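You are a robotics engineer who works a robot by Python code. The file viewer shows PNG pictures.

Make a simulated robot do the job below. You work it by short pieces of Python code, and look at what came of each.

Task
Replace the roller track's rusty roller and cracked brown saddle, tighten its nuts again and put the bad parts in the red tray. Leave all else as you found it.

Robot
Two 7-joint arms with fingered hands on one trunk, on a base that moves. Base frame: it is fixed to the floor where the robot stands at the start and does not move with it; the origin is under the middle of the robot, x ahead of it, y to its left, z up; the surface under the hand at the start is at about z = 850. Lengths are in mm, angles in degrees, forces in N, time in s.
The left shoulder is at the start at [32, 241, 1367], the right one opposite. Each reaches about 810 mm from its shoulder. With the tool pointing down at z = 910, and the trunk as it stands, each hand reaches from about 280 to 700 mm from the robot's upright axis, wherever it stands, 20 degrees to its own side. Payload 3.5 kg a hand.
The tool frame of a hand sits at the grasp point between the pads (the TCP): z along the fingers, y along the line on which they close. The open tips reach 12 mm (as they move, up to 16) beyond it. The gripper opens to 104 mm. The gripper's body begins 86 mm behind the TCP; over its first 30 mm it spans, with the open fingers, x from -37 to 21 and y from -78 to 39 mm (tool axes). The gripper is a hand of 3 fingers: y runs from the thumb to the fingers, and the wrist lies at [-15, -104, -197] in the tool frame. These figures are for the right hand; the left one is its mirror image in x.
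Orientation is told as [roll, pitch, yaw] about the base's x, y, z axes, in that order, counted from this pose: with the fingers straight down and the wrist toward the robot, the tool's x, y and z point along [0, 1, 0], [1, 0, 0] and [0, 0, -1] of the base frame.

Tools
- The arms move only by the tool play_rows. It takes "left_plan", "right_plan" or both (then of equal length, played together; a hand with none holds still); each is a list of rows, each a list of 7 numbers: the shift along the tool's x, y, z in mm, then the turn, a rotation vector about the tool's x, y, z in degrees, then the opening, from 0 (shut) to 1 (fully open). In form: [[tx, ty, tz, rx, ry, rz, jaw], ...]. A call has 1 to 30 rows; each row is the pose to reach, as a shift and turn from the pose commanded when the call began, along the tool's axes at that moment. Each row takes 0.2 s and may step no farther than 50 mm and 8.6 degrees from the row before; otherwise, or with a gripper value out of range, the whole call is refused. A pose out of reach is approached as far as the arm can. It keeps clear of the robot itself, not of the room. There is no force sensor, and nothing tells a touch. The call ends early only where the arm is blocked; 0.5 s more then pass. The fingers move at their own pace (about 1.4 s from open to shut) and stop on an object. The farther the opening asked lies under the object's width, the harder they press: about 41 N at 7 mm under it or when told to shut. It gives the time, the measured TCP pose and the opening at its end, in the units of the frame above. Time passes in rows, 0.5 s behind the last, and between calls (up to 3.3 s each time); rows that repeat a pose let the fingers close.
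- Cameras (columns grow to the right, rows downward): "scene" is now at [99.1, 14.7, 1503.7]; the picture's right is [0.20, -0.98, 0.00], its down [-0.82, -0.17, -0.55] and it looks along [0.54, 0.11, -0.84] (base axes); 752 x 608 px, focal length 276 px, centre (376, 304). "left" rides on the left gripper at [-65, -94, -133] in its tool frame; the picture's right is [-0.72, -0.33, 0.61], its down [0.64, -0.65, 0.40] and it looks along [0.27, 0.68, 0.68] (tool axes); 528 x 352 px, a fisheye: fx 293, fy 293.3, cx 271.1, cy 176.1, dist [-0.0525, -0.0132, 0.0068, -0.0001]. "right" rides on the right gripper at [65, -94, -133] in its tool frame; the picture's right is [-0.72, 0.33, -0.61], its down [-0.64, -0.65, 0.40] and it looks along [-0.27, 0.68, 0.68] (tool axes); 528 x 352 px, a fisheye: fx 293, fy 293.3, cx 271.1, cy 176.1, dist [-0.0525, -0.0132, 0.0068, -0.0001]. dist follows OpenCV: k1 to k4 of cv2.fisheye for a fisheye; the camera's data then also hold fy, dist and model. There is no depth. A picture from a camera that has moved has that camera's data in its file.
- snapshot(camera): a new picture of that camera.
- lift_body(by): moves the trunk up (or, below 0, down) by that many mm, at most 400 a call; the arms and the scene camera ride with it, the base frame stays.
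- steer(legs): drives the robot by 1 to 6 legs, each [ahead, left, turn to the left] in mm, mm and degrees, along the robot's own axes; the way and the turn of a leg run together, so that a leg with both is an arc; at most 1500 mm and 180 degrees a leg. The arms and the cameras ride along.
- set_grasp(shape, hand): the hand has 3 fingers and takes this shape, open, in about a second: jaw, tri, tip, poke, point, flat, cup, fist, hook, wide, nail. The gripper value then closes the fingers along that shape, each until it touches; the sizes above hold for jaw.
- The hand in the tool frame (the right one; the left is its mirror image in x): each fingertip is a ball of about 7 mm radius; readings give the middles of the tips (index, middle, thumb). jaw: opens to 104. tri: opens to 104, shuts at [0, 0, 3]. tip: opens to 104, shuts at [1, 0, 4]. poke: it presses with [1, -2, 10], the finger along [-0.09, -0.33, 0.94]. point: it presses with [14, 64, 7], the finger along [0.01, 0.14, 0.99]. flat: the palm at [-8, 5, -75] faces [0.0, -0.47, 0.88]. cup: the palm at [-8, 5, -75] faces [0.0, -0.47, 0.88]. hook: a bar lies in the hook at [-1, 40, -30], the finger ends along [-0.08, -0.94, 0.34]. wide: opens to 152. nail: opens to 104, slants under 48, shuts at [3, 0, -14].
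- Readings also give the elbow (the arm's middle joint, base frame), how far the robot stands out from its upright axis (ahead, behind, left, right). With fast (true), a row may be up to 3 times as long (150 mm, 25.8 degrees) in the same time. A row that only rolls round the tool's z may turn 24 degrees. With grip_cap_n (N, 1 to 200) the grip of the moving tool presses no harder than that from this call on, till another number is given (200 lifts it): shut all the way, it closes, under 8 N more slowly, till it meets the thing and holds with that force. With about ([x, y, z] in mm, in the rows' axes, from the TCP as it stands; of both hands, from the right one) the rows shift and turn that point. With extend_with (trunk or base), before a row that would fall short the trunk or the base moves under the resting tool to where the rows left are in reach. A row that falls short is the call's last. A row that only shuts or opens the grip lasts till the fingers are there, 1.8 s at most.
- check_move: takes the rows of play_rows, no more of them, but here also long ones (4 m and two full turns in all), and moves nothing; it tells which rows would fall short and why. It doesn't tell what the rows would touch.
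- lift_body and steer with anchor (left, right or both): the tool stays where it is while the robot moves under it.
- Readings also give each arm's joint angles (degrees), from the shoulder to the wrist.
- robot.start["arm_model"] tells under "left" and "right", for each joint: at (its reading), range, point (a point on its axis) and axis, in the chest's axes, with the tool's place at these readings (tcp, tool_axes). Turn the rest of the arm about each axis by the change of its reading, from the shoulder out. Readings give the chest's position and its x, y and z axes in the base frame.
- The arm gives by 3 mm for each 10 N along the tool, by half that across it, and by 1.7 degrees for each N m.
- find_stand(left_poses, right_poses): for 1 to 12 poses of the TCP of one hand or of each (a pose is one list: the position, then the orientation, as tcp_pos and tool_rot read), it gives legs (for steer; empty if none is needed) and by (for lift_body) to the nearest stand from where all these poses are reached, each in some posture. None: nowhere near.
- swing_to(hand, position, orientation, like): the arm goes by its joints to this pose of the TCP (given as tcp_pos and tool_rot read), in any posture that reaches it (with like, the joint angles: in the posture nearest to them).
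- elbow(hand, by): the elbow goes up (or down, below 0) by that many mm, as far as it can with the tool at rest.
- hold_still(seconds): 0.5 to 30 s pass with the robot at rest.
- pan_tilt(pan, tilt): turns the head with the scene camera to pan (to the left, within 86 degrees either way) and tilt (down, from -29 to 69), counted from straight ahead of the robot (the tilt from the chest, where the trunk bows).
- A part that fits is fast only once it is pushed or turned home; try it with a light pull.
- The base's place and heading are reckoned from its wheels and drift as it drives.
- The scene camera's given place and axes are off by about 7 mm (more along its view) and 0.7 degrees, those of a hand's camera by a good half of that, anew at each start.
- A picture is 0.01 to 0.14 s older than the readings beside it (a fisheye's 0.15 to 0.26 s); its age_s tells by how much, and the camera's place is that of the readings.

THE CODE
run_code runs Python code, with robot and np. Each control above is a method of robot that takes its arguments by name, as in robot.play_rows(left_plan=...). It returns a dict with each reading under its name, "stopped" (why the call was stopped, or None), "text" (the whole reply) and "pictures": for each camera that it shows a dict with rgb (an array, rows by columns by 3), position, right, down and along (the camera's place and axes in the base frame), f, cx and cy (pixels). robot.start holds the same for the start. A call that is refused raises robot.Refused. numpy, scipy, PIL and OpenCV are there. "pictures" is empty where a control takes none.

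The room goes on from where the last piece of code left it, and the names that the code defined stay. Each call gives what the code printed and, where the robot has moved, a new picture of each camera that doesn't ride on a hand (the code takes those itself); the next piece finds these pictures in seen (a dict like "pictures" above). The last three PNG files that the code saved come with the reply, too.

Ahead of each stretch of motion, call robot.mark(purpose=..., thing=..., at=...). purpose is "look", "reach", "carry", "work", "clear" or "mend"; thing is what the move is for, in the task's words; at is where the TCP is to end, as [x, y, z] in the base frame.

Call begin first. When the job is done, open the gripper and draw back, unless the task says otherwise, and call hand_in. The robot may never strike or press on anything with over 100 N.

Request:
begin()

```text
The code runs in /workdir/runs/start0.
clock: 0.0
left_tcp_pos: [369.5, 177.3, 1101.9]
left_tool_rot: [0.0, -0.1, 0.0]
left_width: 103.7
left_shape: jaw
left_fingertips: [[-6.3, 58.6, 2.5], [11.0, 58.8, 4.3], [-0.3, -59.2, 2.4]]
left_joint angles: [13.3, 9.7, -17.1, 141.4, 1.1, -114.1, 20.1]
left_elbow: [119.1, 285.6, 1078.5]
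right_tcp_pos: [423.4, -115.8, 985.9]
right_tool_rot: [0.0, 0.0, 0.0]
right_width: 103.5
right_shape: jaw
right_fingertips: [[5.7, 57.9, 2.4], [-11.8, 59.5, 3.5], [-0.3, -59.1, 2.2]]
right_joint angles: [15.5, 15.9, -36.4, 115.7, -1.9, -87.7, 39.2]
right_elbow: [123.6, -305.7, 1084.4]
trunk travel left (down, up): [-462.0, 292.0]
robot x, y, heading: [-0.7, 1.6, 0.2]
stands out: [499.0, 240.0, 344.0, 374.0]
chest position: [13.0, -0.8, 1367.0]
chest axes: [[0.9994, 0.0, -0.0346], [0.0, 1.0, 0.0], [0.0346, 0.0, 0.9994]]
head pan, tilt: [11.4, 56.9]
at 0 s; pictures: scene
```

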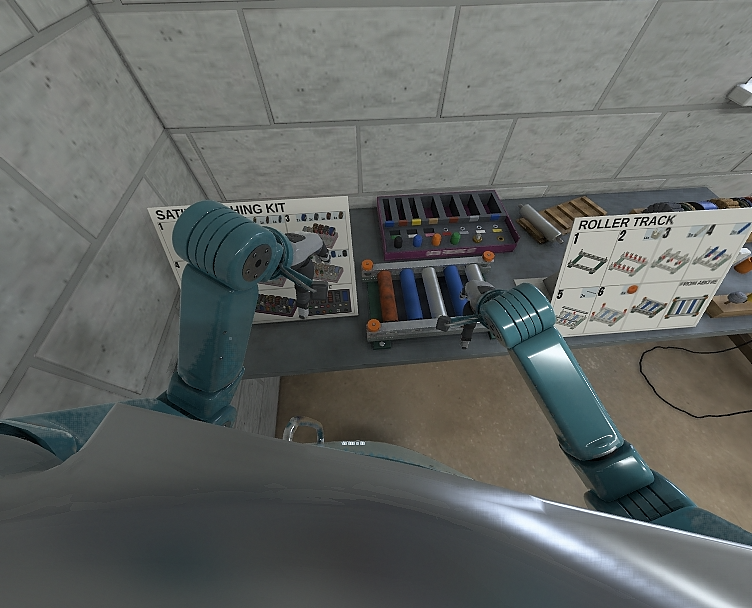

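```python
import numpy as np, cv2
from PIL import Image
print(robot.start.keys())
s=robot.start['pictures']['scene']
print({k:v for k,v in s.items() if k!='rgb'})
def crop(p,box,k,name):
    im=Image.fromarray(p['rgb']).crop(box); im=im.resize((im.width*k,im.height*k),Image.BICUBIC); im.save(name)
crop(s,(340,170,560,370),5,'a.png')
crop(s,(540,180,752,350),5,'b.png')
r=robot.snapshot(camera='right')
print(r['text'])
pr=r['pictures']['right']
print({k:v for k,v in pr.items() if k!='rgb'})
crop(pr,(0,0,528,352),2,'c.png')
print(robot.start['arm_model'])
```

```text
dict_keys(['stopped', 'text', 'clock', 'left_tcp_pos', 'left_tool_rot', 'left_width', 'left_shape', 'left_fingertips', 'left_joint angles', 'left_elbow', 'right_tcp_pos', 'right_tool_rot', 'right_width', 'right_shape', 'right_fingertips', 'right_joint angles', 'right_elbow', 'trunk travel left (down, up)', 'robot x, y, heading', 'stands out', 'chest position', 'chest axes', 'head pan, tilt', 'pictures', 'arm_model'])
{'position': array([  99.1,   14.7, 1503.7]), 'right': array([ 0.1976, -0.9803,  0.    ]), 'down': array([-0.821 , -0.1655, -0.5465]), 'along': array([ 0.5357,  0.108 , -0.8375]), 'f': 276.1, 'cx': 376.0, 'cy': 304.0, 'age_s': 0.079}
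taken
{'position': array([ 328.5,  -51.1, 1119.1]), 'right': array([ 0.3271, -0.7179,  0.6145]), 'down': array([-0.6517, -0.6422, -0.4035]), 'along': array([ 0.6843, -0.2684, -0.678 ]), 'f': 293.0, 'cx': 271.1, 'cy': 176.1, 'fy': 293.3, 'dist': array([-0.0525, -0.0132,  0.0068, -0.0001]), 'model': 'fisheye', 'age_s': 0.194}
{'left': {'at': [13.26, 9.69, -17.14, 141.43, 1.08, -114.06, 20.07], 'range': [[-66.0, 170.0], [-23.0, 147.0], [-147.0, 147.0], [2.0, 144.0], [-164.0, 164.0], [-115.0, 115.0], [-172.0, 172.0]], 'point': [[20.0, 173.5, 0.0], [20.0, 240.5, 0.0], [40.5, 255.8, -86.8], [115.3, 283.0, -284.5], [177.0, 251.6, -221.5], [254.7, 192.4, -59.3], [289.3, 192.4, -102.1]], 'axis': [[0.0, -1.0, 0.0], [0.9733, 0.0, 0.2294], [-0.2261, -0.1684, 0.9594], [-0.2499, -0.942, -0.2242], [-0.4103, 0.3127, -0.8567], [-0.2664, -0.9395, -0.2154], [-0.6292, 0.0002, 0.7773]], 'slides': [False, False, False, False, False, False, False], 'tcp': [365.9, 177.2, -252.8], 'tool_axes': [[-0.0004, 1.0, -0.0006], [0.9994, 0.0004, 0.0347], [0.0347, -0.0005, -0.9994]]}, 'right': {'at': [15.54, 15.88, -36.36, 115.71, -1.91, -87.71, 39.24], 'range': [[-66.0, 170.0], [-23.0, 147.0], [-147.0, 147.0], [2.0, 144.0], [-164.0, 164.0], [-115.0, 115.0], [-172.0, 172.0]], 'point': [[20.0, -173.5, 0.0], [20.0, -240.5, 0.0], [43.3, -265.3, -83.8], [121.3, -306.7, -277.8], [193.9, -250.3, -260.4], [312.5, -130.6, -174.2], [347.1, -130.5, -217.0]], 'axis': [[0.0, -1.0, 0.0], [-0.9635, 0.0, -0.2679], [0.2577, -0.2737, -0.9267], [0.5122, -0.7745, 0.3711], [0.6264, 0.6325, 0.4556], [0.4923, -0.7741, 0.3979], [0.6288, 0.0003, -0.7775]], 'slides': [False, False, False, False, False, False, False], 'tcp': [423.7, -115.4, -367.8], 'tool_axes': [[-0.0006, 1.0, -0.0002], [0.9994, 0.0006, 0.0343], [0.0343, -0.0002,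 -0.9994]]}}
at 0 s; pictures: a.png, b.png, c.png
```

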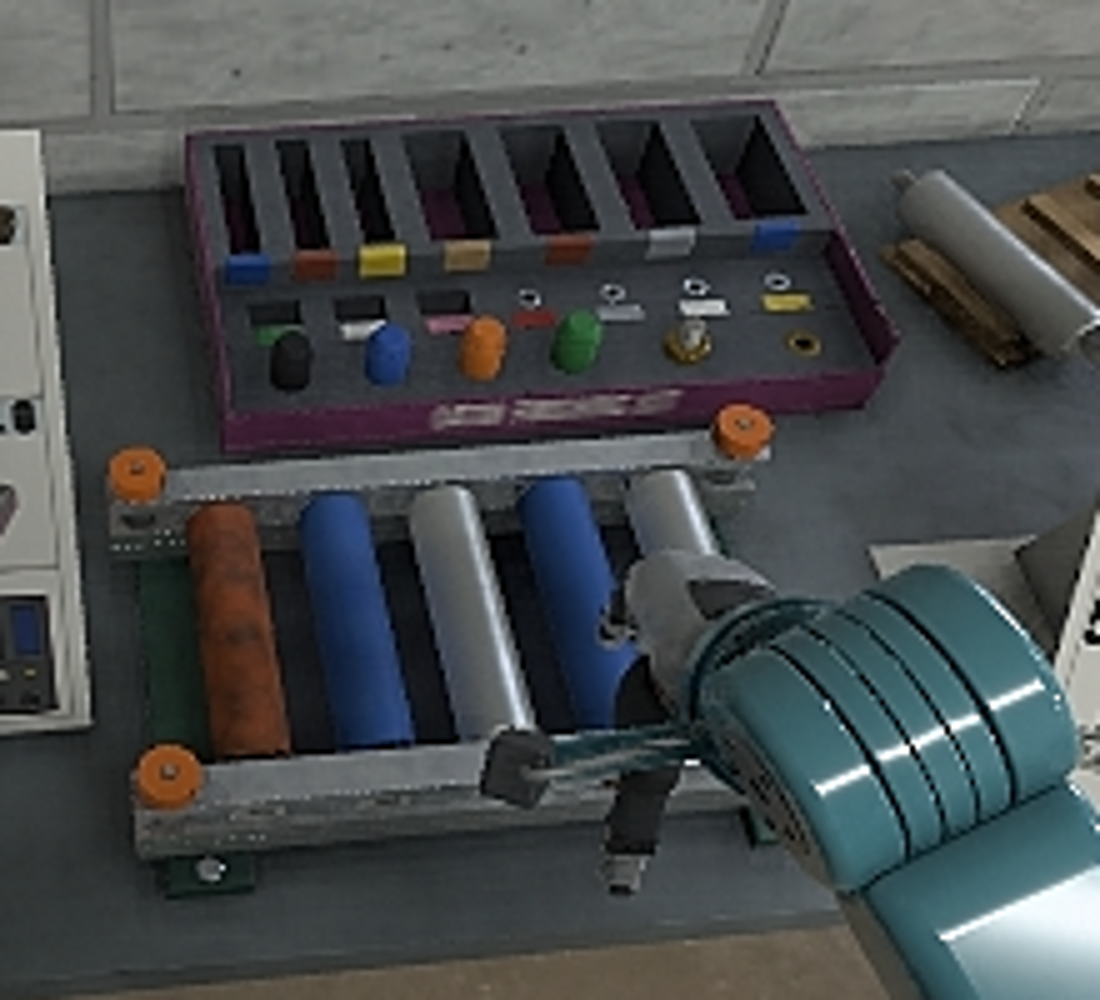

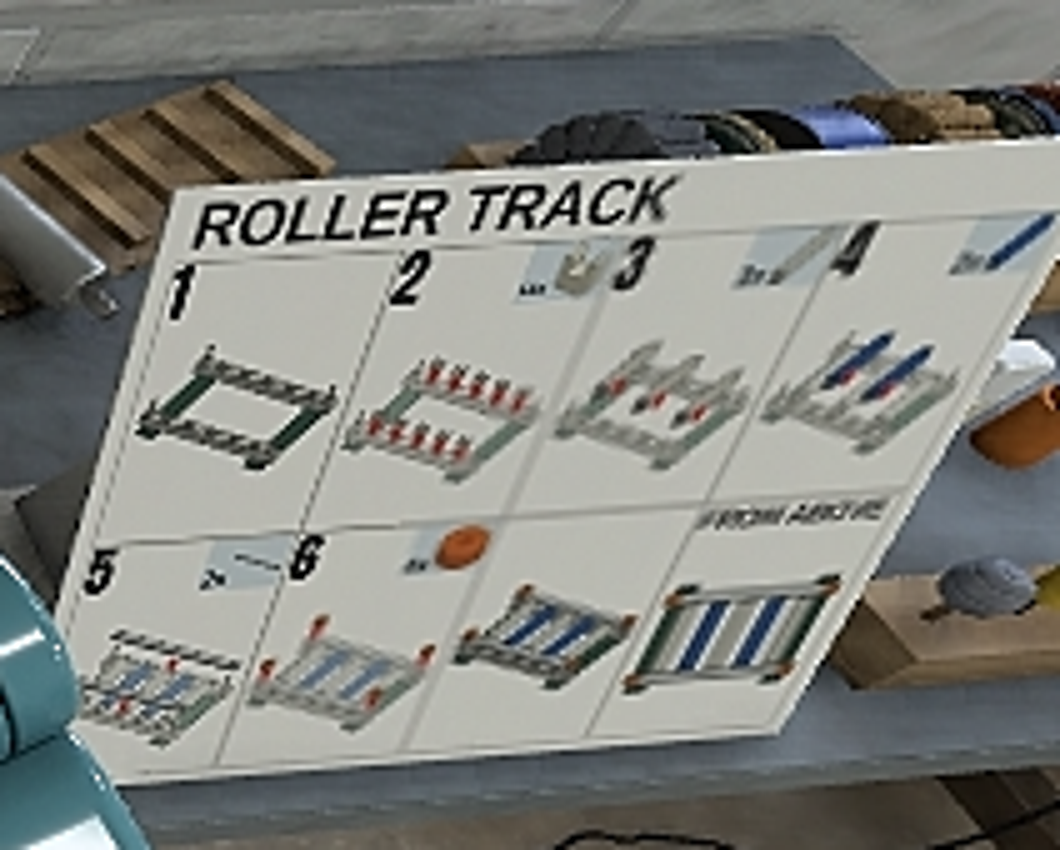

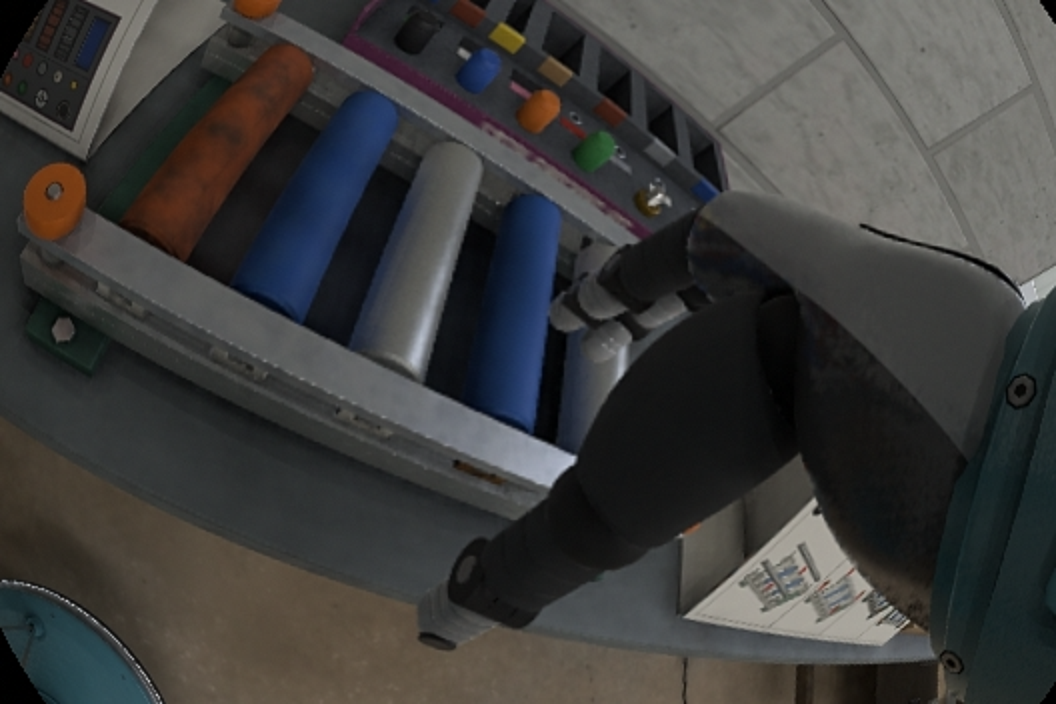

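```python
r=robot.snapshot(camera='left'); pl=r['pictures']['left']
crop(pl,(0,0,528,352),2,'c.png')
S0=s; PR0=pr; PL0=pl
robot.mark(purpose='look',thing='red tray and spare parts',at=[423.4,-115.8,985.9])
r=robot.pan_tilt(pan=-35,tilt=48)
print(r['text'])
```

```text
clock: 1.5
left_tcp_pos: [369.5, 177.3, 1101.9]
left_tool_rot: [0.0, -0.1, 0.0]
left_width: 103.7
left_shape: jaw
left_fingertips: [[-6.3, 58.6, 2.5], [11.0, 58.8, 4.3], [-0.3, -59.2, 2.4]]
left_joint angles: [13.3, 9.7, -17.1, 141.4, 1.1, -114.1, 20.1]
left_elbow: [119.1, 285.6, 1078.5]
right_tcp_pos: [423.4, -115.8, 985.9]
right_tool_rot: [0.0, 0.0, 0.0]
right_width: 103.5
right_shape: jaw
right_fingertips: [[5.7, 57.9, 2.4], [-11.8, 59.5, 3.5], [-0.3, -59.1, 2.2]]
right_joint angles: [15.5, 15.9, -36.4, 115.7, -1.9, -87.7, 39.2]
right_elbow: [123.6, -305.7, 1084.4]
trunk travel left (down, up): [-462.0, 292.0]
robot x, y, heading: [-0.7, 1.6, 0.2]
stands out: [499.0, 240.0, 344.0, 374.0]
chest position: [13.0, -0.8, 1367.0]
chest axes: [[0.9994, 0.0, -0.0346], [0.0, 1.0, 0.0], [0.0346, 0.0, 0.9994]]
head pan, tilt: [-34.9, 48.0]
at 2 s; pictures: scene, c.png
```

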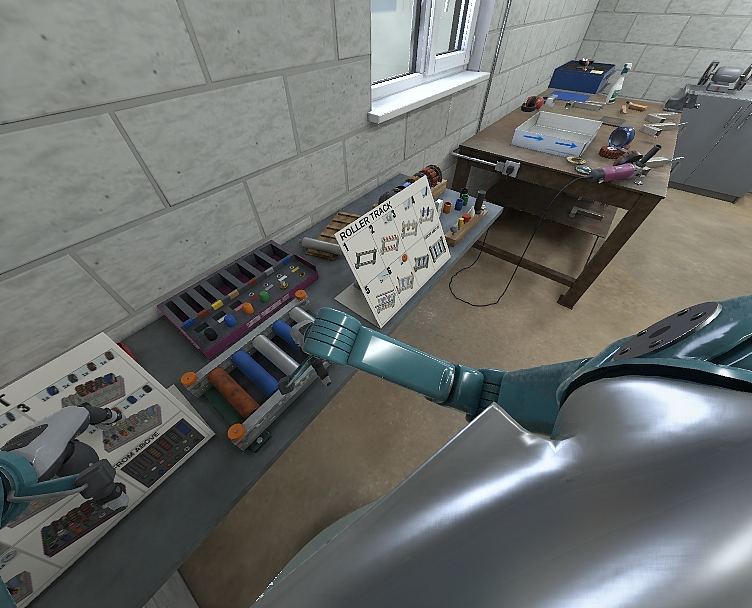

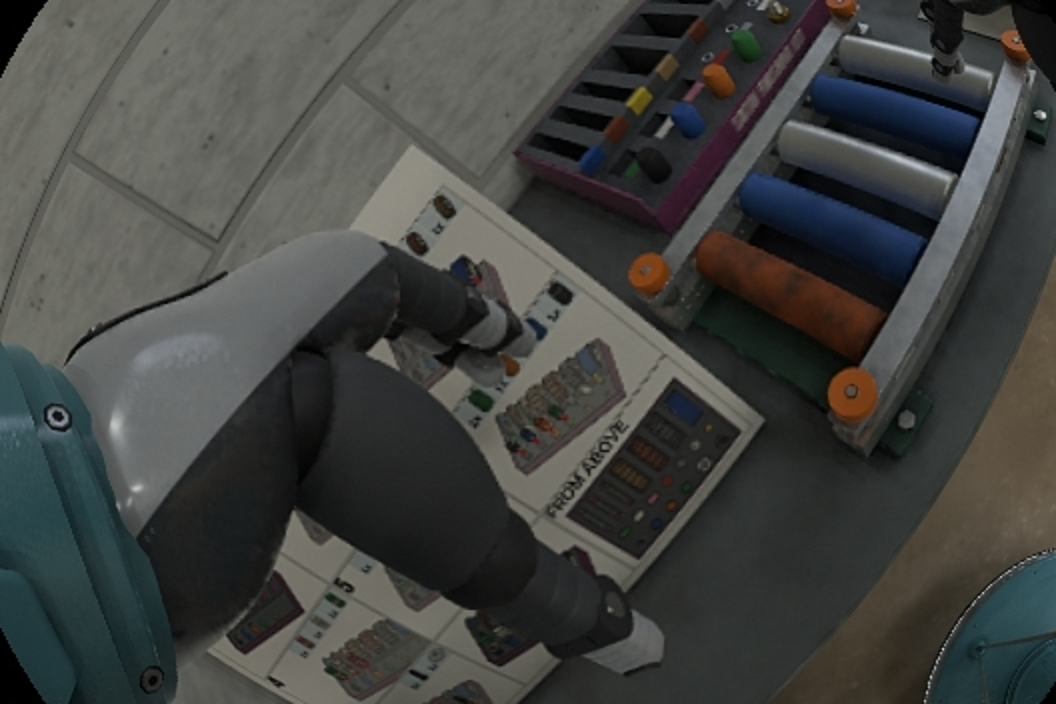

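```python
S1=seen['scene']
print({k:v for k,v in S1.items() if k!='rgb'})
crop(S1,(280,160,500,340),5,'a.png')
crop(S1,(80,270,340,470),4,'b.png')
crop(S1,(480,40,720,220),4,'c.png')
```

```text
{'position': array([  95.1,  -48.3, 1516.1]), 'right': array([-0.5724, -0.82  ,  0.    ]), 'down': array([-0.6091,  0.4252, -0.6695]), 'along': array([ 0.549 , -0.3832, -0.7428]), 'f': 276.1, 'cx': 376.0, 'cy': 304.0, 'age_s': 0.089}
at 2 s; pictures: a.png, b.png, c.png
```

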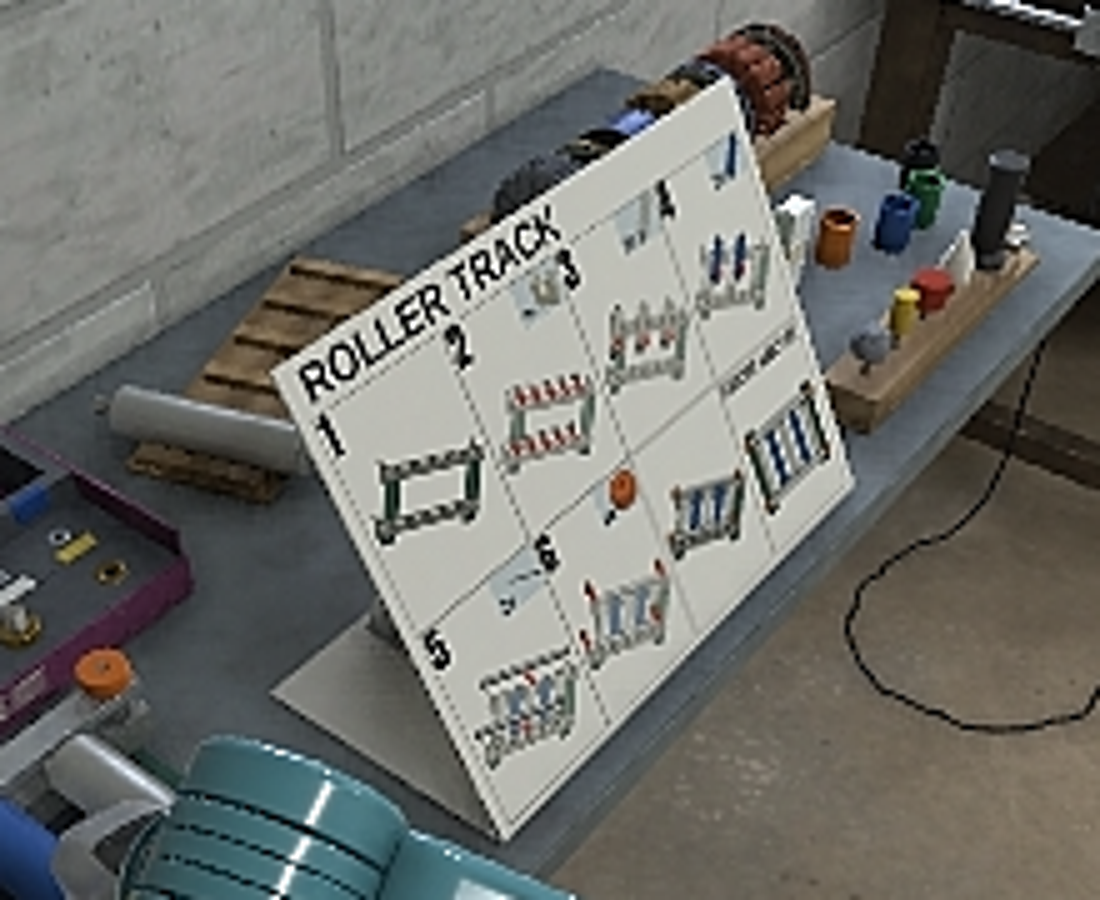

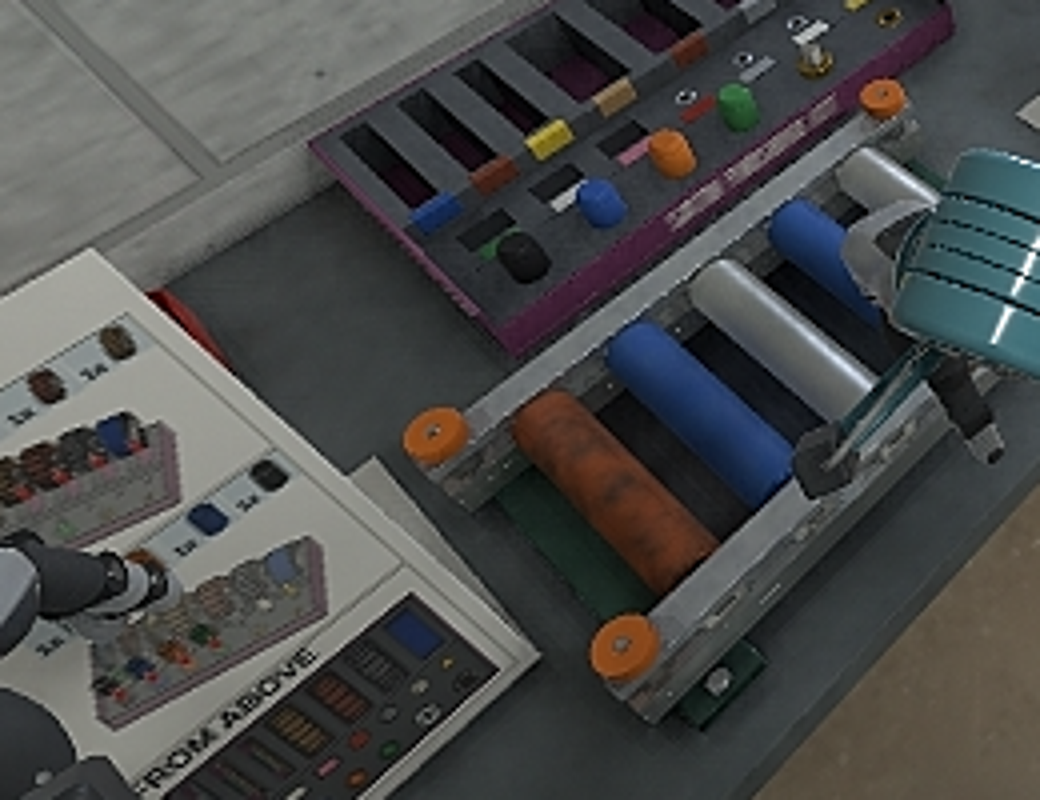

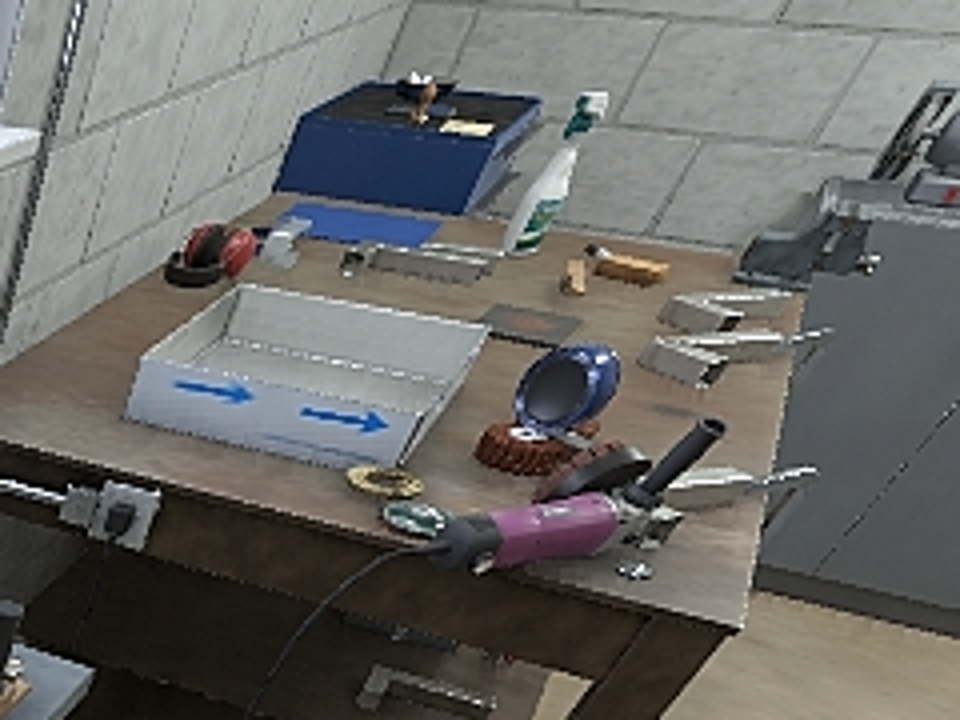

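```python
from scipy.spatial.transform import Rotation as Rot
from scipy.optimize import least_squares
def ray(p,u,v):
    x=(u-p['cx'])/p['f']; y=(v-p['cy'])/p.get('fy',p['f'])
    if p.get('model')=='fisheye':
        k=p['dist']; td=np.hypot(x,y); t=td
        for _ in range(20):
            t-= (t*(1+k[0]*t**2+k[1]*t**4+k[2]*t**6+k[3]*t**8)-td)/(1+3*k[0]*t**2+5*k[1]*t**4+7*k[2]*t**6+9*k[3]*t**8)
        s_=np.sin(t)/max(td,1e-9); d=np.array([x*s_,y*s_,np.cos(t)])
    else: d=np.array([x,y,1.])
    d=d[0]*p['right']+d[1]*p['down']+d[2]*p['along']
    return d/np.linalg.norm(d)
def proj(p,P):
    P=np.asarray(P,float); D=P-p['position']
    X=D@p['right'];Y=D@p['down'];Z=D@p['along']
    if p.get('model')=='fisheye':
        k=p['dist']; r=np.hypot(X,Y); t=np.arctan2(r,Z); td=t*(1+k[0]*t**2+k[1]*t**4+k[2]*t**6+k[3]*t**8)
        x=X/np.maximum(r,1e-9)*td; y=Y/np.maximum(r,1e-9)*td
    else: x=X/Z;y=Y/Z
    return np.stack([x*p['f']+p['cx'],y*p.get('fy',p['f'])+p['cy']],-1)
def onz(p,u,v,z):
    d=ray(p,u,v); return p['position']+d*(z-p['position'][2])/d[2]
def tri(obs):
    A=np.zeros((3,3));b=np.zeros(3)
    for p,u,v in obs:
        d=ray(p,u,v); M=np.eye(3)-np.outer(d,d); w=1
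        A+=M;b+=M@p['position']
    X=np.linalg.solve(A,b)
    return X.round(1),[np.round(proj(p,X)-[u,v],1).tolist() for p,u,v in obs]
def ortho(p,z,x0,x1,y0,y1,k,name=None,grid=50):
    # up = +x, left=+y
    xs=np.arange(x1,x0,-1/k); ys=np.arange(y1,y0,-1/k)
    X,Y=np.meshgrid(xs,ys,indexing='ij'); P=np.stack([X,Y,np.full_like(X,z)],-1)
    uv=proj(p,P).astype(np.float32)
    im=cv2.remap(np.ascontiguousarray(p['rgb']),uv[...,0],uv[...,1],cv2.INTER_CUBIC)
    if grid:
        for x in range(int(np.ceil(x0/grid))*grid,int(x1),grid):
            r=int((x1-x)*k); cv2.line(im,(0,r),(12,r),(255,255,0),1); cv2.putText(im,str(x),(14,r+4),0,0.4,(255,255,0),1)
            for y in range(int(np.ceil(y0/grid))*grid,int(y1),grid):
                c=int((y1-y)*k); cv2.drawMarker(im,(c,r),(0,255,255),cv2.MARKER_CROSS,5,1)
        for y in range(int(np.ceil(y0/grid))*grid,int(y1),grid):
            c=int((y1-y)*k); cv2.line(im,(c,0),(c,12),(255,255,0),1); cv2.putText(im,str(y),(c-12,24),0,0.4,(255,255,0),1)
    if name: Image.fromarray(im).save(name)
    return im
def cz(box,k,u,v): return (box[0]+(u+.5)/k-.5, box[1]+(v+.5)/k-.5)
a0=lambda u,v:(S0,*cz((340,170),5,u,v))
b1=lambda u,v:(S1,*cz((80,270),4,u,v))
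rr=lambda u,v:(PR0,*cz((0,0),2,u,v))
ll=lambda u,v:(PL0,*cz((0,0),2,u,v))
print('NL',tri([a0(169,770),b1(621,644),rr(54,190),ll(851,389)]))
print('FL',tri([a0(138,468),b1(433,431),ll(648,270)]))
print('FR',tri([a0(744,424),b1(884,95)]))
print('bolt',tri([a0(209,868),b1(718,682),rr(63,329),ll(907,419)]))
print('green',tri([a0(580,322),b1(734,96),rr(600,143),ll(743,37)]))
ortho(S0,850,300,800,-600,300,1.3,'a.png')
ortho(S1,850,300,800,-600,300,1.3,'b.png')
```

```text
NL (array([406.1,  81.1, 932.5]), [[0.7, 1.2], [-0.3, 1.0], [-1.8, 0.8], [-3.0, -3.6]])
FL (array([593.5, 136.7, 921.1]), [[0.9, 2.0], [1.0, 0.9], [-5.4, -2.2]])
FR (array([ 728.3, -200.8,  893.8]), [[-0.0, 0.2], [-0.1, -0.2]])
bolt (array([388.7,  57.6, 871.4]), [[0.7, 1.1], [-0.5, 1.0], [-2.0, 1.4], [-2.5, -3.7]])
green (array([ 769.4, -100.8,  908.8]), [[0.7, 2.6], [0.3, 1.7], [2.1, 1.3], [-6.1, -2.2]])
at 2 s; pictures: a.png, b.png
```

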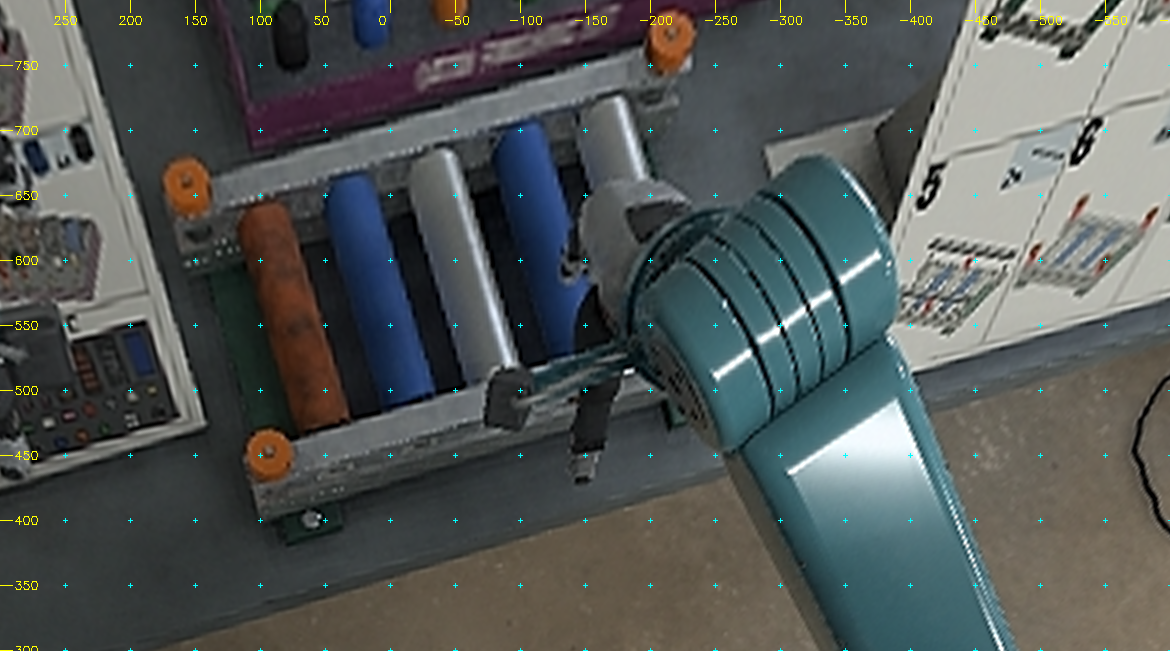

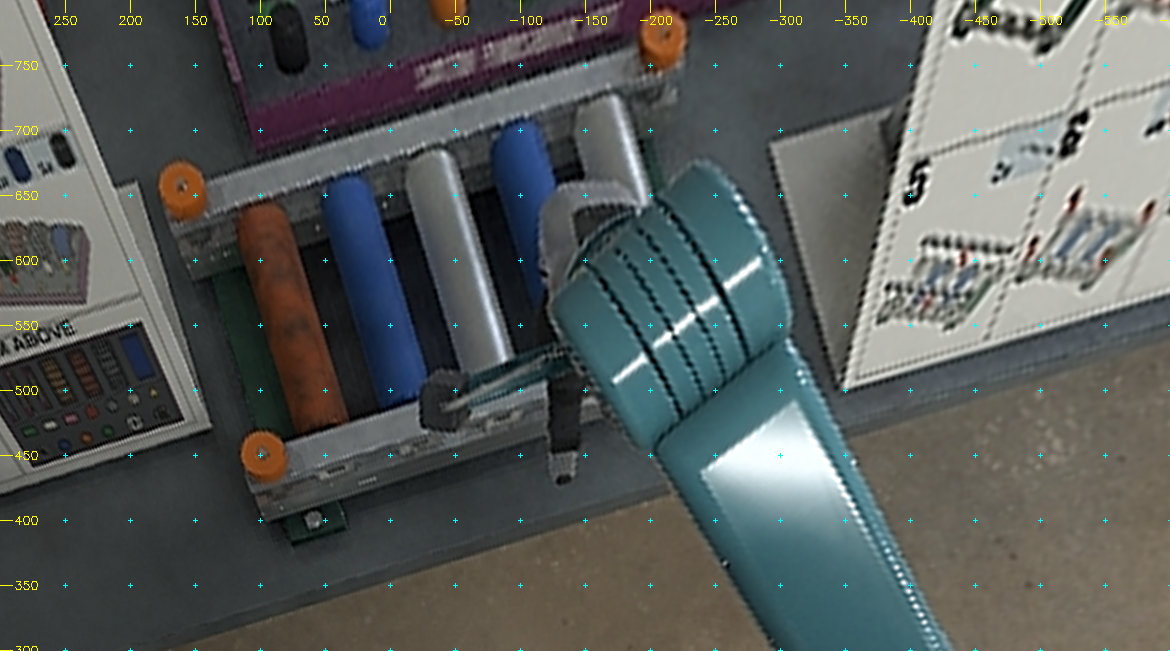

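```python
ortho(S0,850,200,1200,-900,700,0.7,'a.png',grid=100)
ortho(S1,850,200,1200,-900,700,0.7,'b.png',grid=100)
b0=lambda u,v:(S0,*cz((540,180),5,u,v))
a1=lambda u,v:(S1,*cz((280,160),5,u,v))
print('Lboard top right',tri([(S0,348,196),b1(93,248),ll(411,145)]))
print('Lboard bot right',tri([(S0,357.5,314),b1(541,656),ll(765,420),rr(88,158)]))
print('Rboard top left',tri([b0(176,190),a1(272,373)]))
print('Rboard bot left',tri([a1(505,840),rr(686,617)]))
print('roller far stub',tri([a0(903,181),a1(100,403)]))
for z in (850,870,890): print(z,'tray corner',onz(*b1(160,290),z),onz(*b1(225,360),z),'saddle',onz(*b0(97,300),z))
crop(S0,(505,190,595,260),12,'c.png')
```

```text
Lboard top right (array([ 630.2,  187. , 1105.3]), [[0.3, 1.0], [2.2, -0.9], [-3.2, 1.1]])
Lboard bot right (array([464.5, 136.3, 859.9]), [[1.2, 1.7], [-0.6, 0.9], [-3.9, -3.6], [-2.2, 1.1]])
Rboard top left (array([ 642.2, -302.1, 1117.7]), [[0.1, -0.5], [0.2, 0.4]])
Rboard bot left (array([ 497.4, -347.1,  852.2]), [[0.3, 0.5], [0.7, -1.1]])
roller far stub (array([1027.2, -328.6,  866.2]), [[0.2, -0.9], [0.3, 0.7]])
850 tray corner [889.71736456 300.14763875 850.        ] [796.43144778 267.12697473 850.        ] saddle [ 889.18533953 -448.52701986  850.        ]
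870 tray corner [865.85856364 289.68531661 870.        ] [775.37360518 257.65611526 870.        ] saddle [ 865.01261995 -434.35455482  870.        ]
890 tray corner [841.99976272 279.22299448 890.        ] [754.31576258 248.18525579 890.        ] saddle [ 840.83990037 -420.18208978  890.        ]
at 2 s; pictures: a.png, b.png, c.png
```

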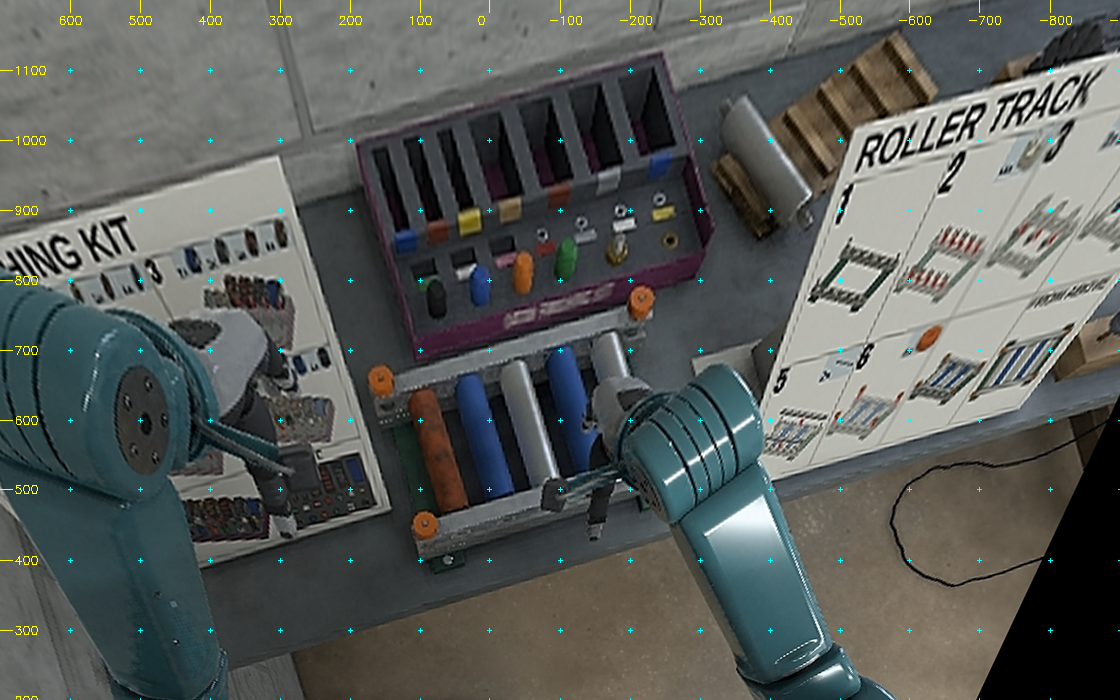

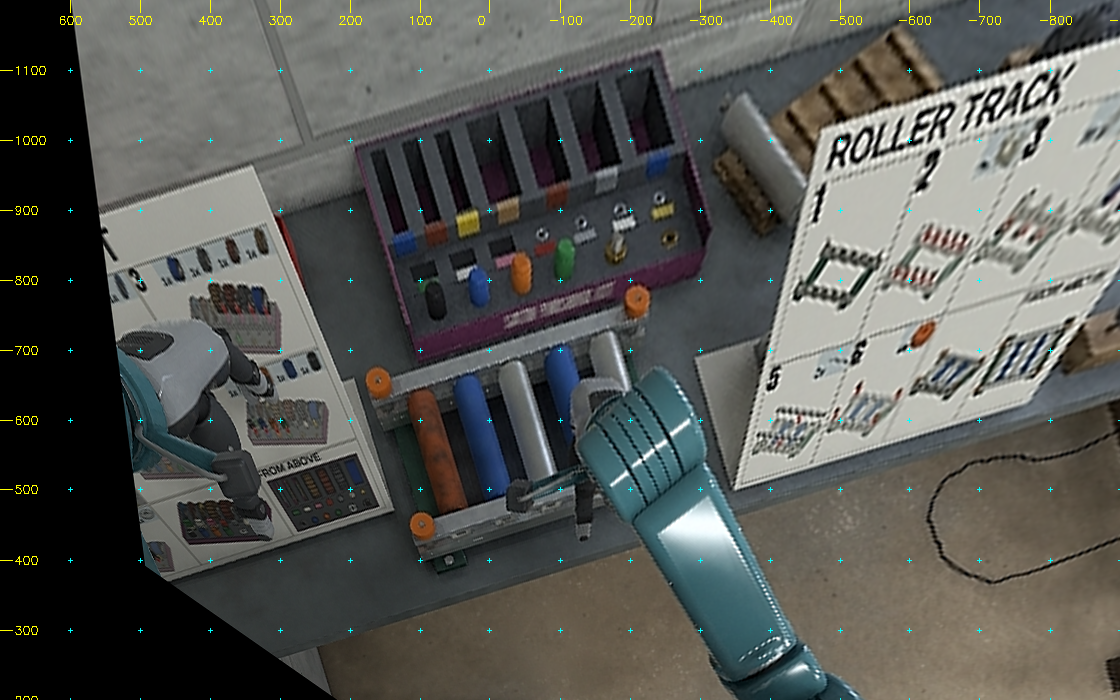

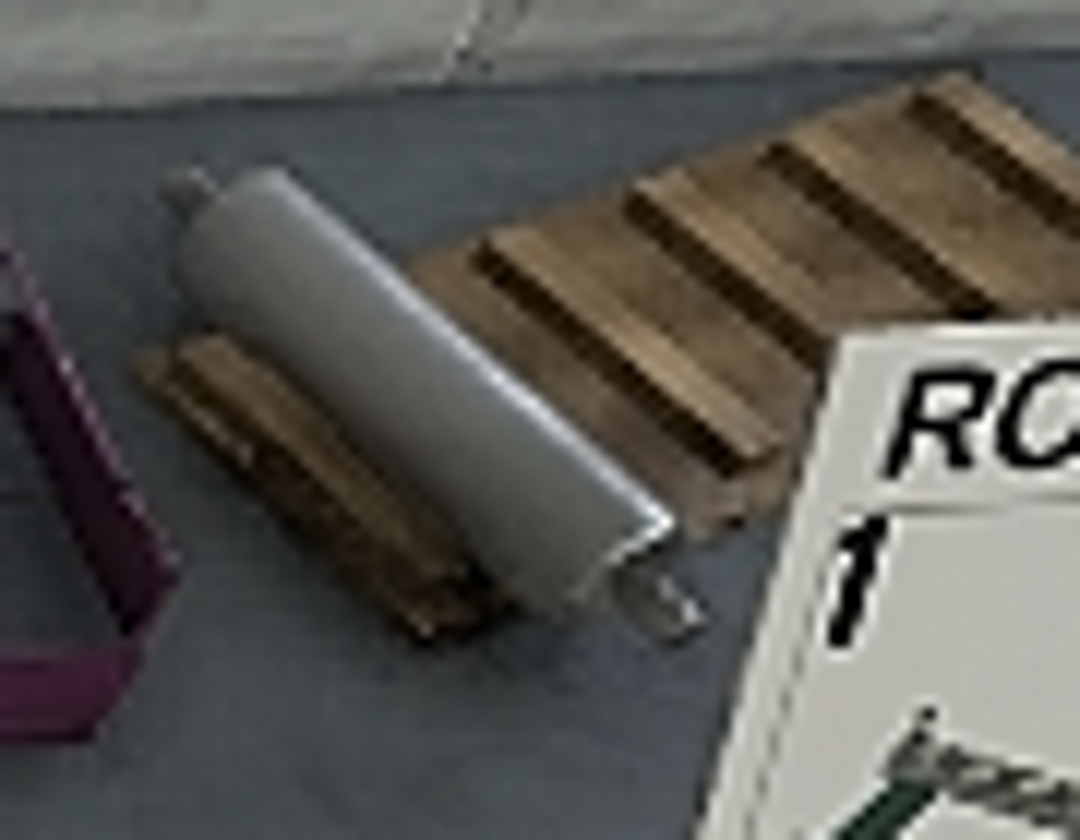

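```python
AM=robot.start['arm_model']
def fk(h,q):
    m=AM[h]; R=np.eye(3); t=np.zeros(3); pts=[];axs=[]
    for i in range(7):
        a=np.array(m['axis'][i]); a=a/np.linalg.norm(a); p=np.array(m['point'][i])
        pts.append(R@p+t); axs.append(R@a)
        th=np.radians(q[i]-m['at'][i]); K=np.array([[0,-a[2],a[1]],[a[2],0,-a[0]],[-a[1],a[0],0]])
        Ri=np.eye(3)+np.sin(th)*K+(1-np.cos(th))*K@K
        t=t+R@(p-Ri@p); R=R@Ri
    return R@np.array(m['tcp'])+t, R@np.array(m['tool_axes']).T, np.array(pts), np.array(axs)
R0=np.array([[0,1,0],[1,0,0],[0,0,-1.]]).T
def rpy2R(r): return Rot.from_euler('xyz',r,degrees=True).as_matrix()@R0
def R2rpy(R): return Rot.from_matrix(R@R0.T).as_euler('xyz',degrees=True)
st=robot.start
for h in ('left','right'):
    p,R,pts,ax=fk(h,st[h+'_joint angles']); C=np.array(st['chest axes']).T; c=np.array(st['chest position'])
    print(h,C@p+c,R2rpy(C@R),C@pts[3]+c)
    p,R,pts,ax=fk(h,[0]*7); print(p,pts.round(0),ax.round(2))
for z in (0,200,400,600):
    print(z,onz(PR0,0,291,z).round(),onz(PR0,80,351,z).round(),onz(PL0,527,275,z).round(),onz(PL0,463,345,z).round(),onz(S0,350,440,z).round(),onz(S0,305,418,z).round(),onz(S0,470,478,z).round())
crop(S0,(220,350,520,510),4,'a.png')
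crop(PR0,(0,60,300,270),4,'b.png')
```

```text
left [ 370.07070246  176.6470601  1101.75022179] [-0.03719726  0.01963894  0.08596093] [ 118.59161071  282.27104123 1078.75261766]
[ -15.24331833  225.42670057 -800.47782051] [[  20.  174.    0.]
 [  20.  240.    0.]
 [  20.  241.  -90.]
 [  49.  241. -302.]
 [  20.  241. -391.]
 [  20.  241. -580.]
 [  20.  241. -635.]] [[ 0. -1.  0.]
 [ 1.  0.  0.]
 [-0. -0.  1.]
 [ 0. -1. -0.]
 [ 0. -0.  1.]
 [ 0. -1. -0.]
 [ 0. -0.  1.]]
right [ 423.30141047 -116.16445027  984.29257363] [-0.05705319  0.07451041  0.10381893] [ 124.40309537 -307.58734055 1085.12119282]
[ -15.11942772 -225.4100885  -800.45969341] [[  20. -174.    0.]
 [  20. -240.    0.]
 [  20. -241.  -90.]
 [  49. -241. -302.]
 [  20. -241. -391.]
 [  20. -241. -580.]
 [  20. -240. -635.]] [[ 0. -1.  0.]
 [-1.  0.  0.]
 [ 0. -0. -1.]
 [ 0. -1. -0.]
 [ 0. -0. -1.]
 [ 0. -1. -0.]
 [-0.  0. -1.]]
0 [135. 224.   0.] [ 172. -145.    0.] [ 173. -170.    0.] [122. 200.   0.] [252. 176.   0.] [305. 427.   0.] [ 208. -405.    0.]
200 [169. 175. 200.] [ 200. -128.  200.] [ 189. -124.  200.] [147. 186. 200.] [232. 155. 200.] [278. 372. 200.] [ 193. -349.  200.]
400 [204. 125. 400.] [ 228. -111.  400.] [206. -79. 400.] [172. 172. 400.] [211. 133. 400.] [251. 318. 400.] [ 179. -294.  400.]
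600 [239.  76. 600.] [256. -95. 600.] [222. -33. 600.] [196. 158. 600.] [191. 112. 600.] [223. 263. 600.] [ 165. -238.  600.]
at 2 s; pictures: a.png, b.png
```

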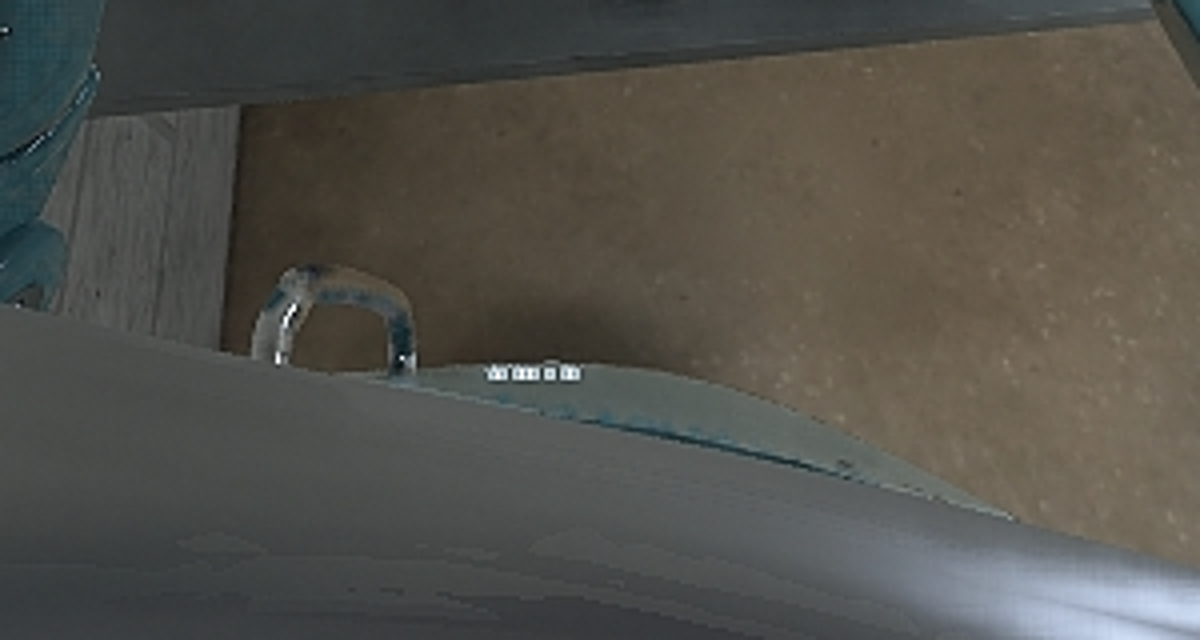

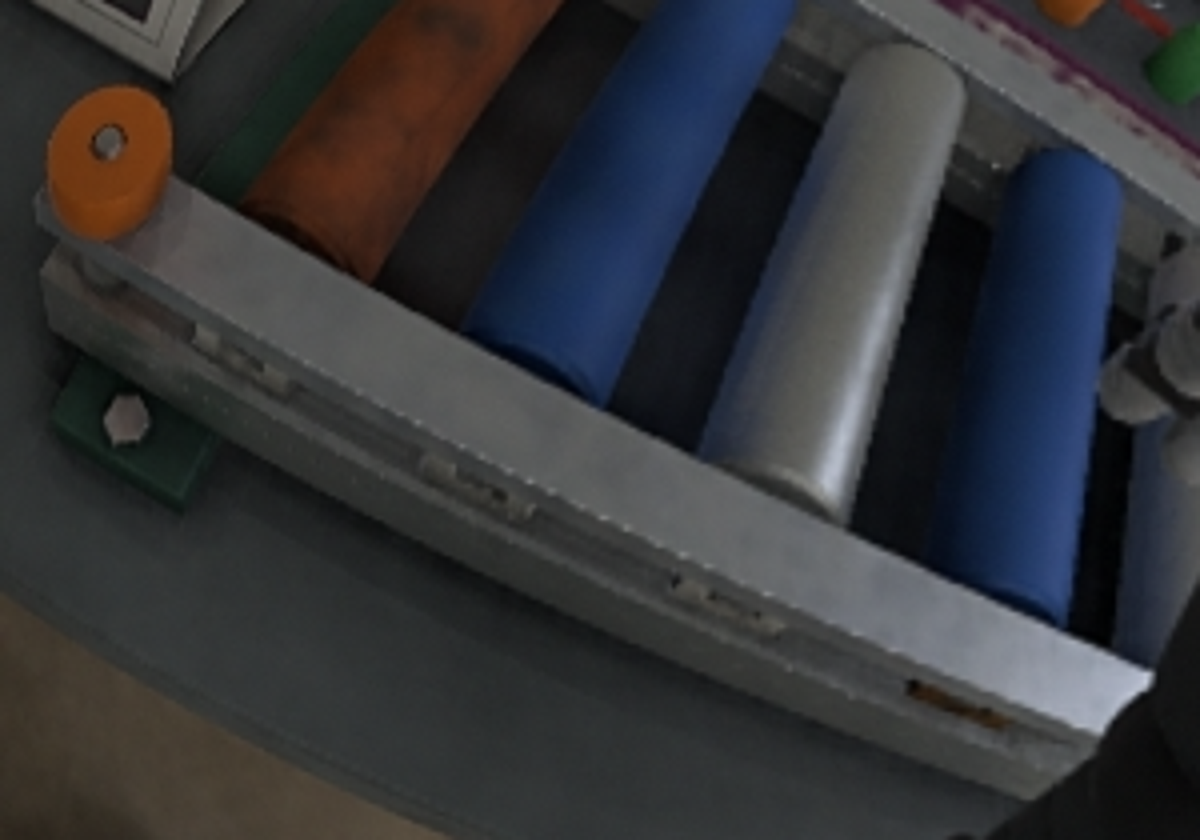

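```python
import time
def jac(h,q):
    p,R,pts,ax=fk(h,q)
    return p,R,pts,np.vstack([np.cross(ax,p-pts).T,ax.T*200])
def ik(h,pt,Rt,q0,it=40,margin=3):
    rg=np.array(AM[h]['range']); lo=rg[:,0]+margin; hi=rg[:,1]-margin
    q=np.clip(np.array(q0,float),lo,hi)
    for _ in range(it):
        p,R,pts,J=jac(h,q)
        e=np.r_[pt-p,Rot.from_matrix(Rt@R.T).as_rotvec()*200]
        if np.linalg.norm(e)<0.3: return q,True
        free=np.ones(7,bool)
        for k in range(3):
            Jf=J*free; dq=np.degrees(Jf.T@np.linalg.solve(Jf@Jf.T+25*np.eye(6),e))
            bad=((q<=lo+1e-6)&(dq<0))|((q>=hi-1e-6)&(dq>0))
            if not bad.any(): break
            free&=~bad
        m=np.abs(dq).max()
        if m>20: dq*=20/m
        q=np.clip(q+dq,lo,hi)
    return q,False
C0=np.array(st['chest axes']).T
def yawrange(h,P,cz_=1367):
    out=[]
    c=np.array([13,0,cz_])
    q0,ok=ik(h,C0.T@(P-c),C0.T@rpy2R([0,0,20 if h=='right' else -20]),st['right_joint angles'] if h=='right' else [15,16,-36,115,-2,-88,39],80)
    if not ok: 
        q0,ok=ik(h,C0.T@(P-c),C0.T@rpy2R([0,0,20 if h=='right' else -20]),st[h+'_joint angles'],80)
        if not ok: return None
    for sg in (-1,1):
        q=q0.copy(); y=20 if h=='right' else -20
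        while abs(y)<200:
            q2,ok=ik(h,C0.T@(P-c),C0.T@rpy2R([0,0,y+sg*8]),q)
            if not ok: break
            q=q2;y+=sg*8
        out.append(y)
    return out
t0=time.time()
for cz_ in (1367,1280):
  for n0 in (0,60):
    for nm,(n,u) in dict(NL=(412,170),FL=(609,170),NR=(412,-170),FR=(609,-170)).items():
        P=np.array([n-n0,u,915.])
        print(cz_,n0,nm,'R',yawrange('right',P,cz_),'L',yawrange('left',P,cz_))
print(time.time()-t0)
```

```text
1367 0 NL R [4, 100] L [-204, 100]
1367 0 FL R None L [-52, 52]
1367 0 NR R [-100, 204] L [-100, -4]
1367 0 FR R [-52, 52] L None
1367 60 NL R [-4, 124] L [-204, 100]
1367 60 FL R None L [-84, 84]
1367 60 NR R [-100, 204] L [-124, 4]
1367 60 FR R [-84, 84] L None
1280 0 NL R [-4, 116] L [-204, 76]
1280 0 FL R None L [-68, 68]
1280 0 NR R [-76, 204] L [-116, 4]
1280 0 FR R [-68, 68] L None
1280 60 NL R [-4, 132] L [-204, 76]
1280 60 FL R None L [-100, 100]
1280 60 NR R [-76, 204] L [-132, 4]
1280 60 FR R [-100, 100] L None
6.710596799850464
at 2 s; pictures: none, as the robot has not moved
```

```python
def show(r,keys=('clock','stopped','left_tcp_pos','left_tool_rot','left_width','left_joint angles','left_elbow','right_tcp_pos','right_tool_rot','right_width','right_joint angles','right_elbow','robot x, y, heading','chest position','chest axes','stands out','trunk travel left (down, up)','head pan, tilt')):
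    for k in keys:
        if k in r: print(k,r[k])
robot.mark(purpose='look',thing='spare saddle and red tray behind the boards',at=[553,-170,1266])
r=robot.lift_body(by=280); show(r)
P_hi0=robot.snapshot(camera='scene')['pictures']['scene']
Image.fromarray(P_hi0['rgb']).save('a.png')
```

```text
clock 5.5
stopped None
left_tcp_pos [368.2, 177.7, 1382.5]
left_tool_rot [0.0, -0.1, 0.0]
left_width 103.7
left_joint angles [12.4, 7.3, -15.6, 138.9, -0.1, -113.3, 17.1]
left_elbow [111.1, 267.6, 1358.3]
right_tcp_pos [423.9, -117.1, 1265.0]
right_tool_rot [0.0, 0.1, 0.0]
right_width 103.5
right_joint angles [9.8, 6.3, -27.1, 113.3, -6.9, -86.3, 27.4]
right_elbow [96.7, -262.9, 1354.0]
robot x, y, heading [-0.7, 1.6, 0.2]
chest position [-0.0, 0.2, 1645.3]
chest axes [[1.0, 0.0, 0.0001], [0.0, 1.0, 0.0], [-0.0001, 0.0, 1.0]]
stands out [500.0, 240.0, 330.0, 324.0]
trunk travel left (down, up) [-742.0, 12.0]
head pan, tilt [-34.9, 48.0]
at 5 s; pictures: scene, a.png
```

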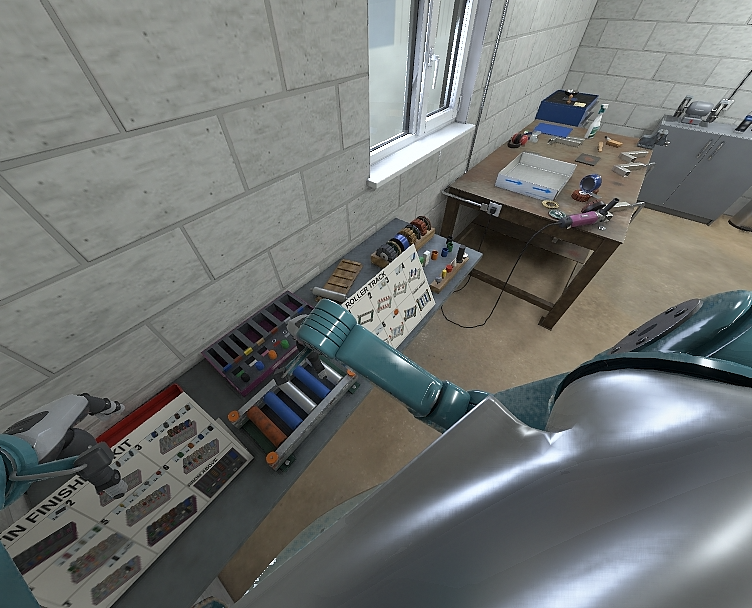

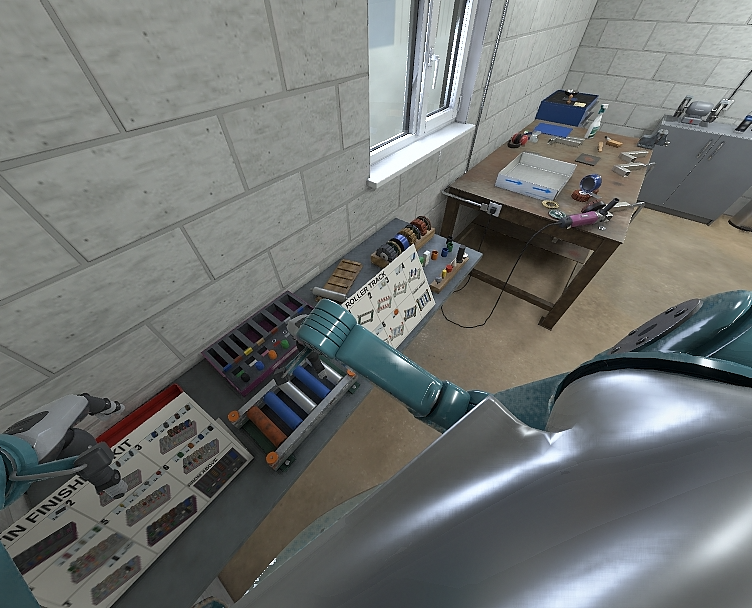

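```python
LOG=[]
def snap(c):
    p=robot.snapshot(camera=c)['pictures'][c]; p['cam']=c; p['stand']=STAND; p['state']=dict(LAST); LOG.append(p); return p
STAND=0; LAST={k:v for k,v in r.items() if k not in('pictures','text')}
S0['cam']=S1['cam']=P_hi0['cam']='scene'; PR0['cam']='right'; PL0['cam']='left'
for p in (S0,S1,P_hi0,PR0,PL0): p['stand']=0
PR1=snap('right'); PL1=snap('left')
crop(PR1,(0,0,528,352),2,'a.png'); crop(PL1,(0,0,528,352),2,'b.png'); crop(P_hi0,(290,200,490,350),5,'c.png')
```

```text
at 5 s; pictures: a.png, b.png, c.png
```

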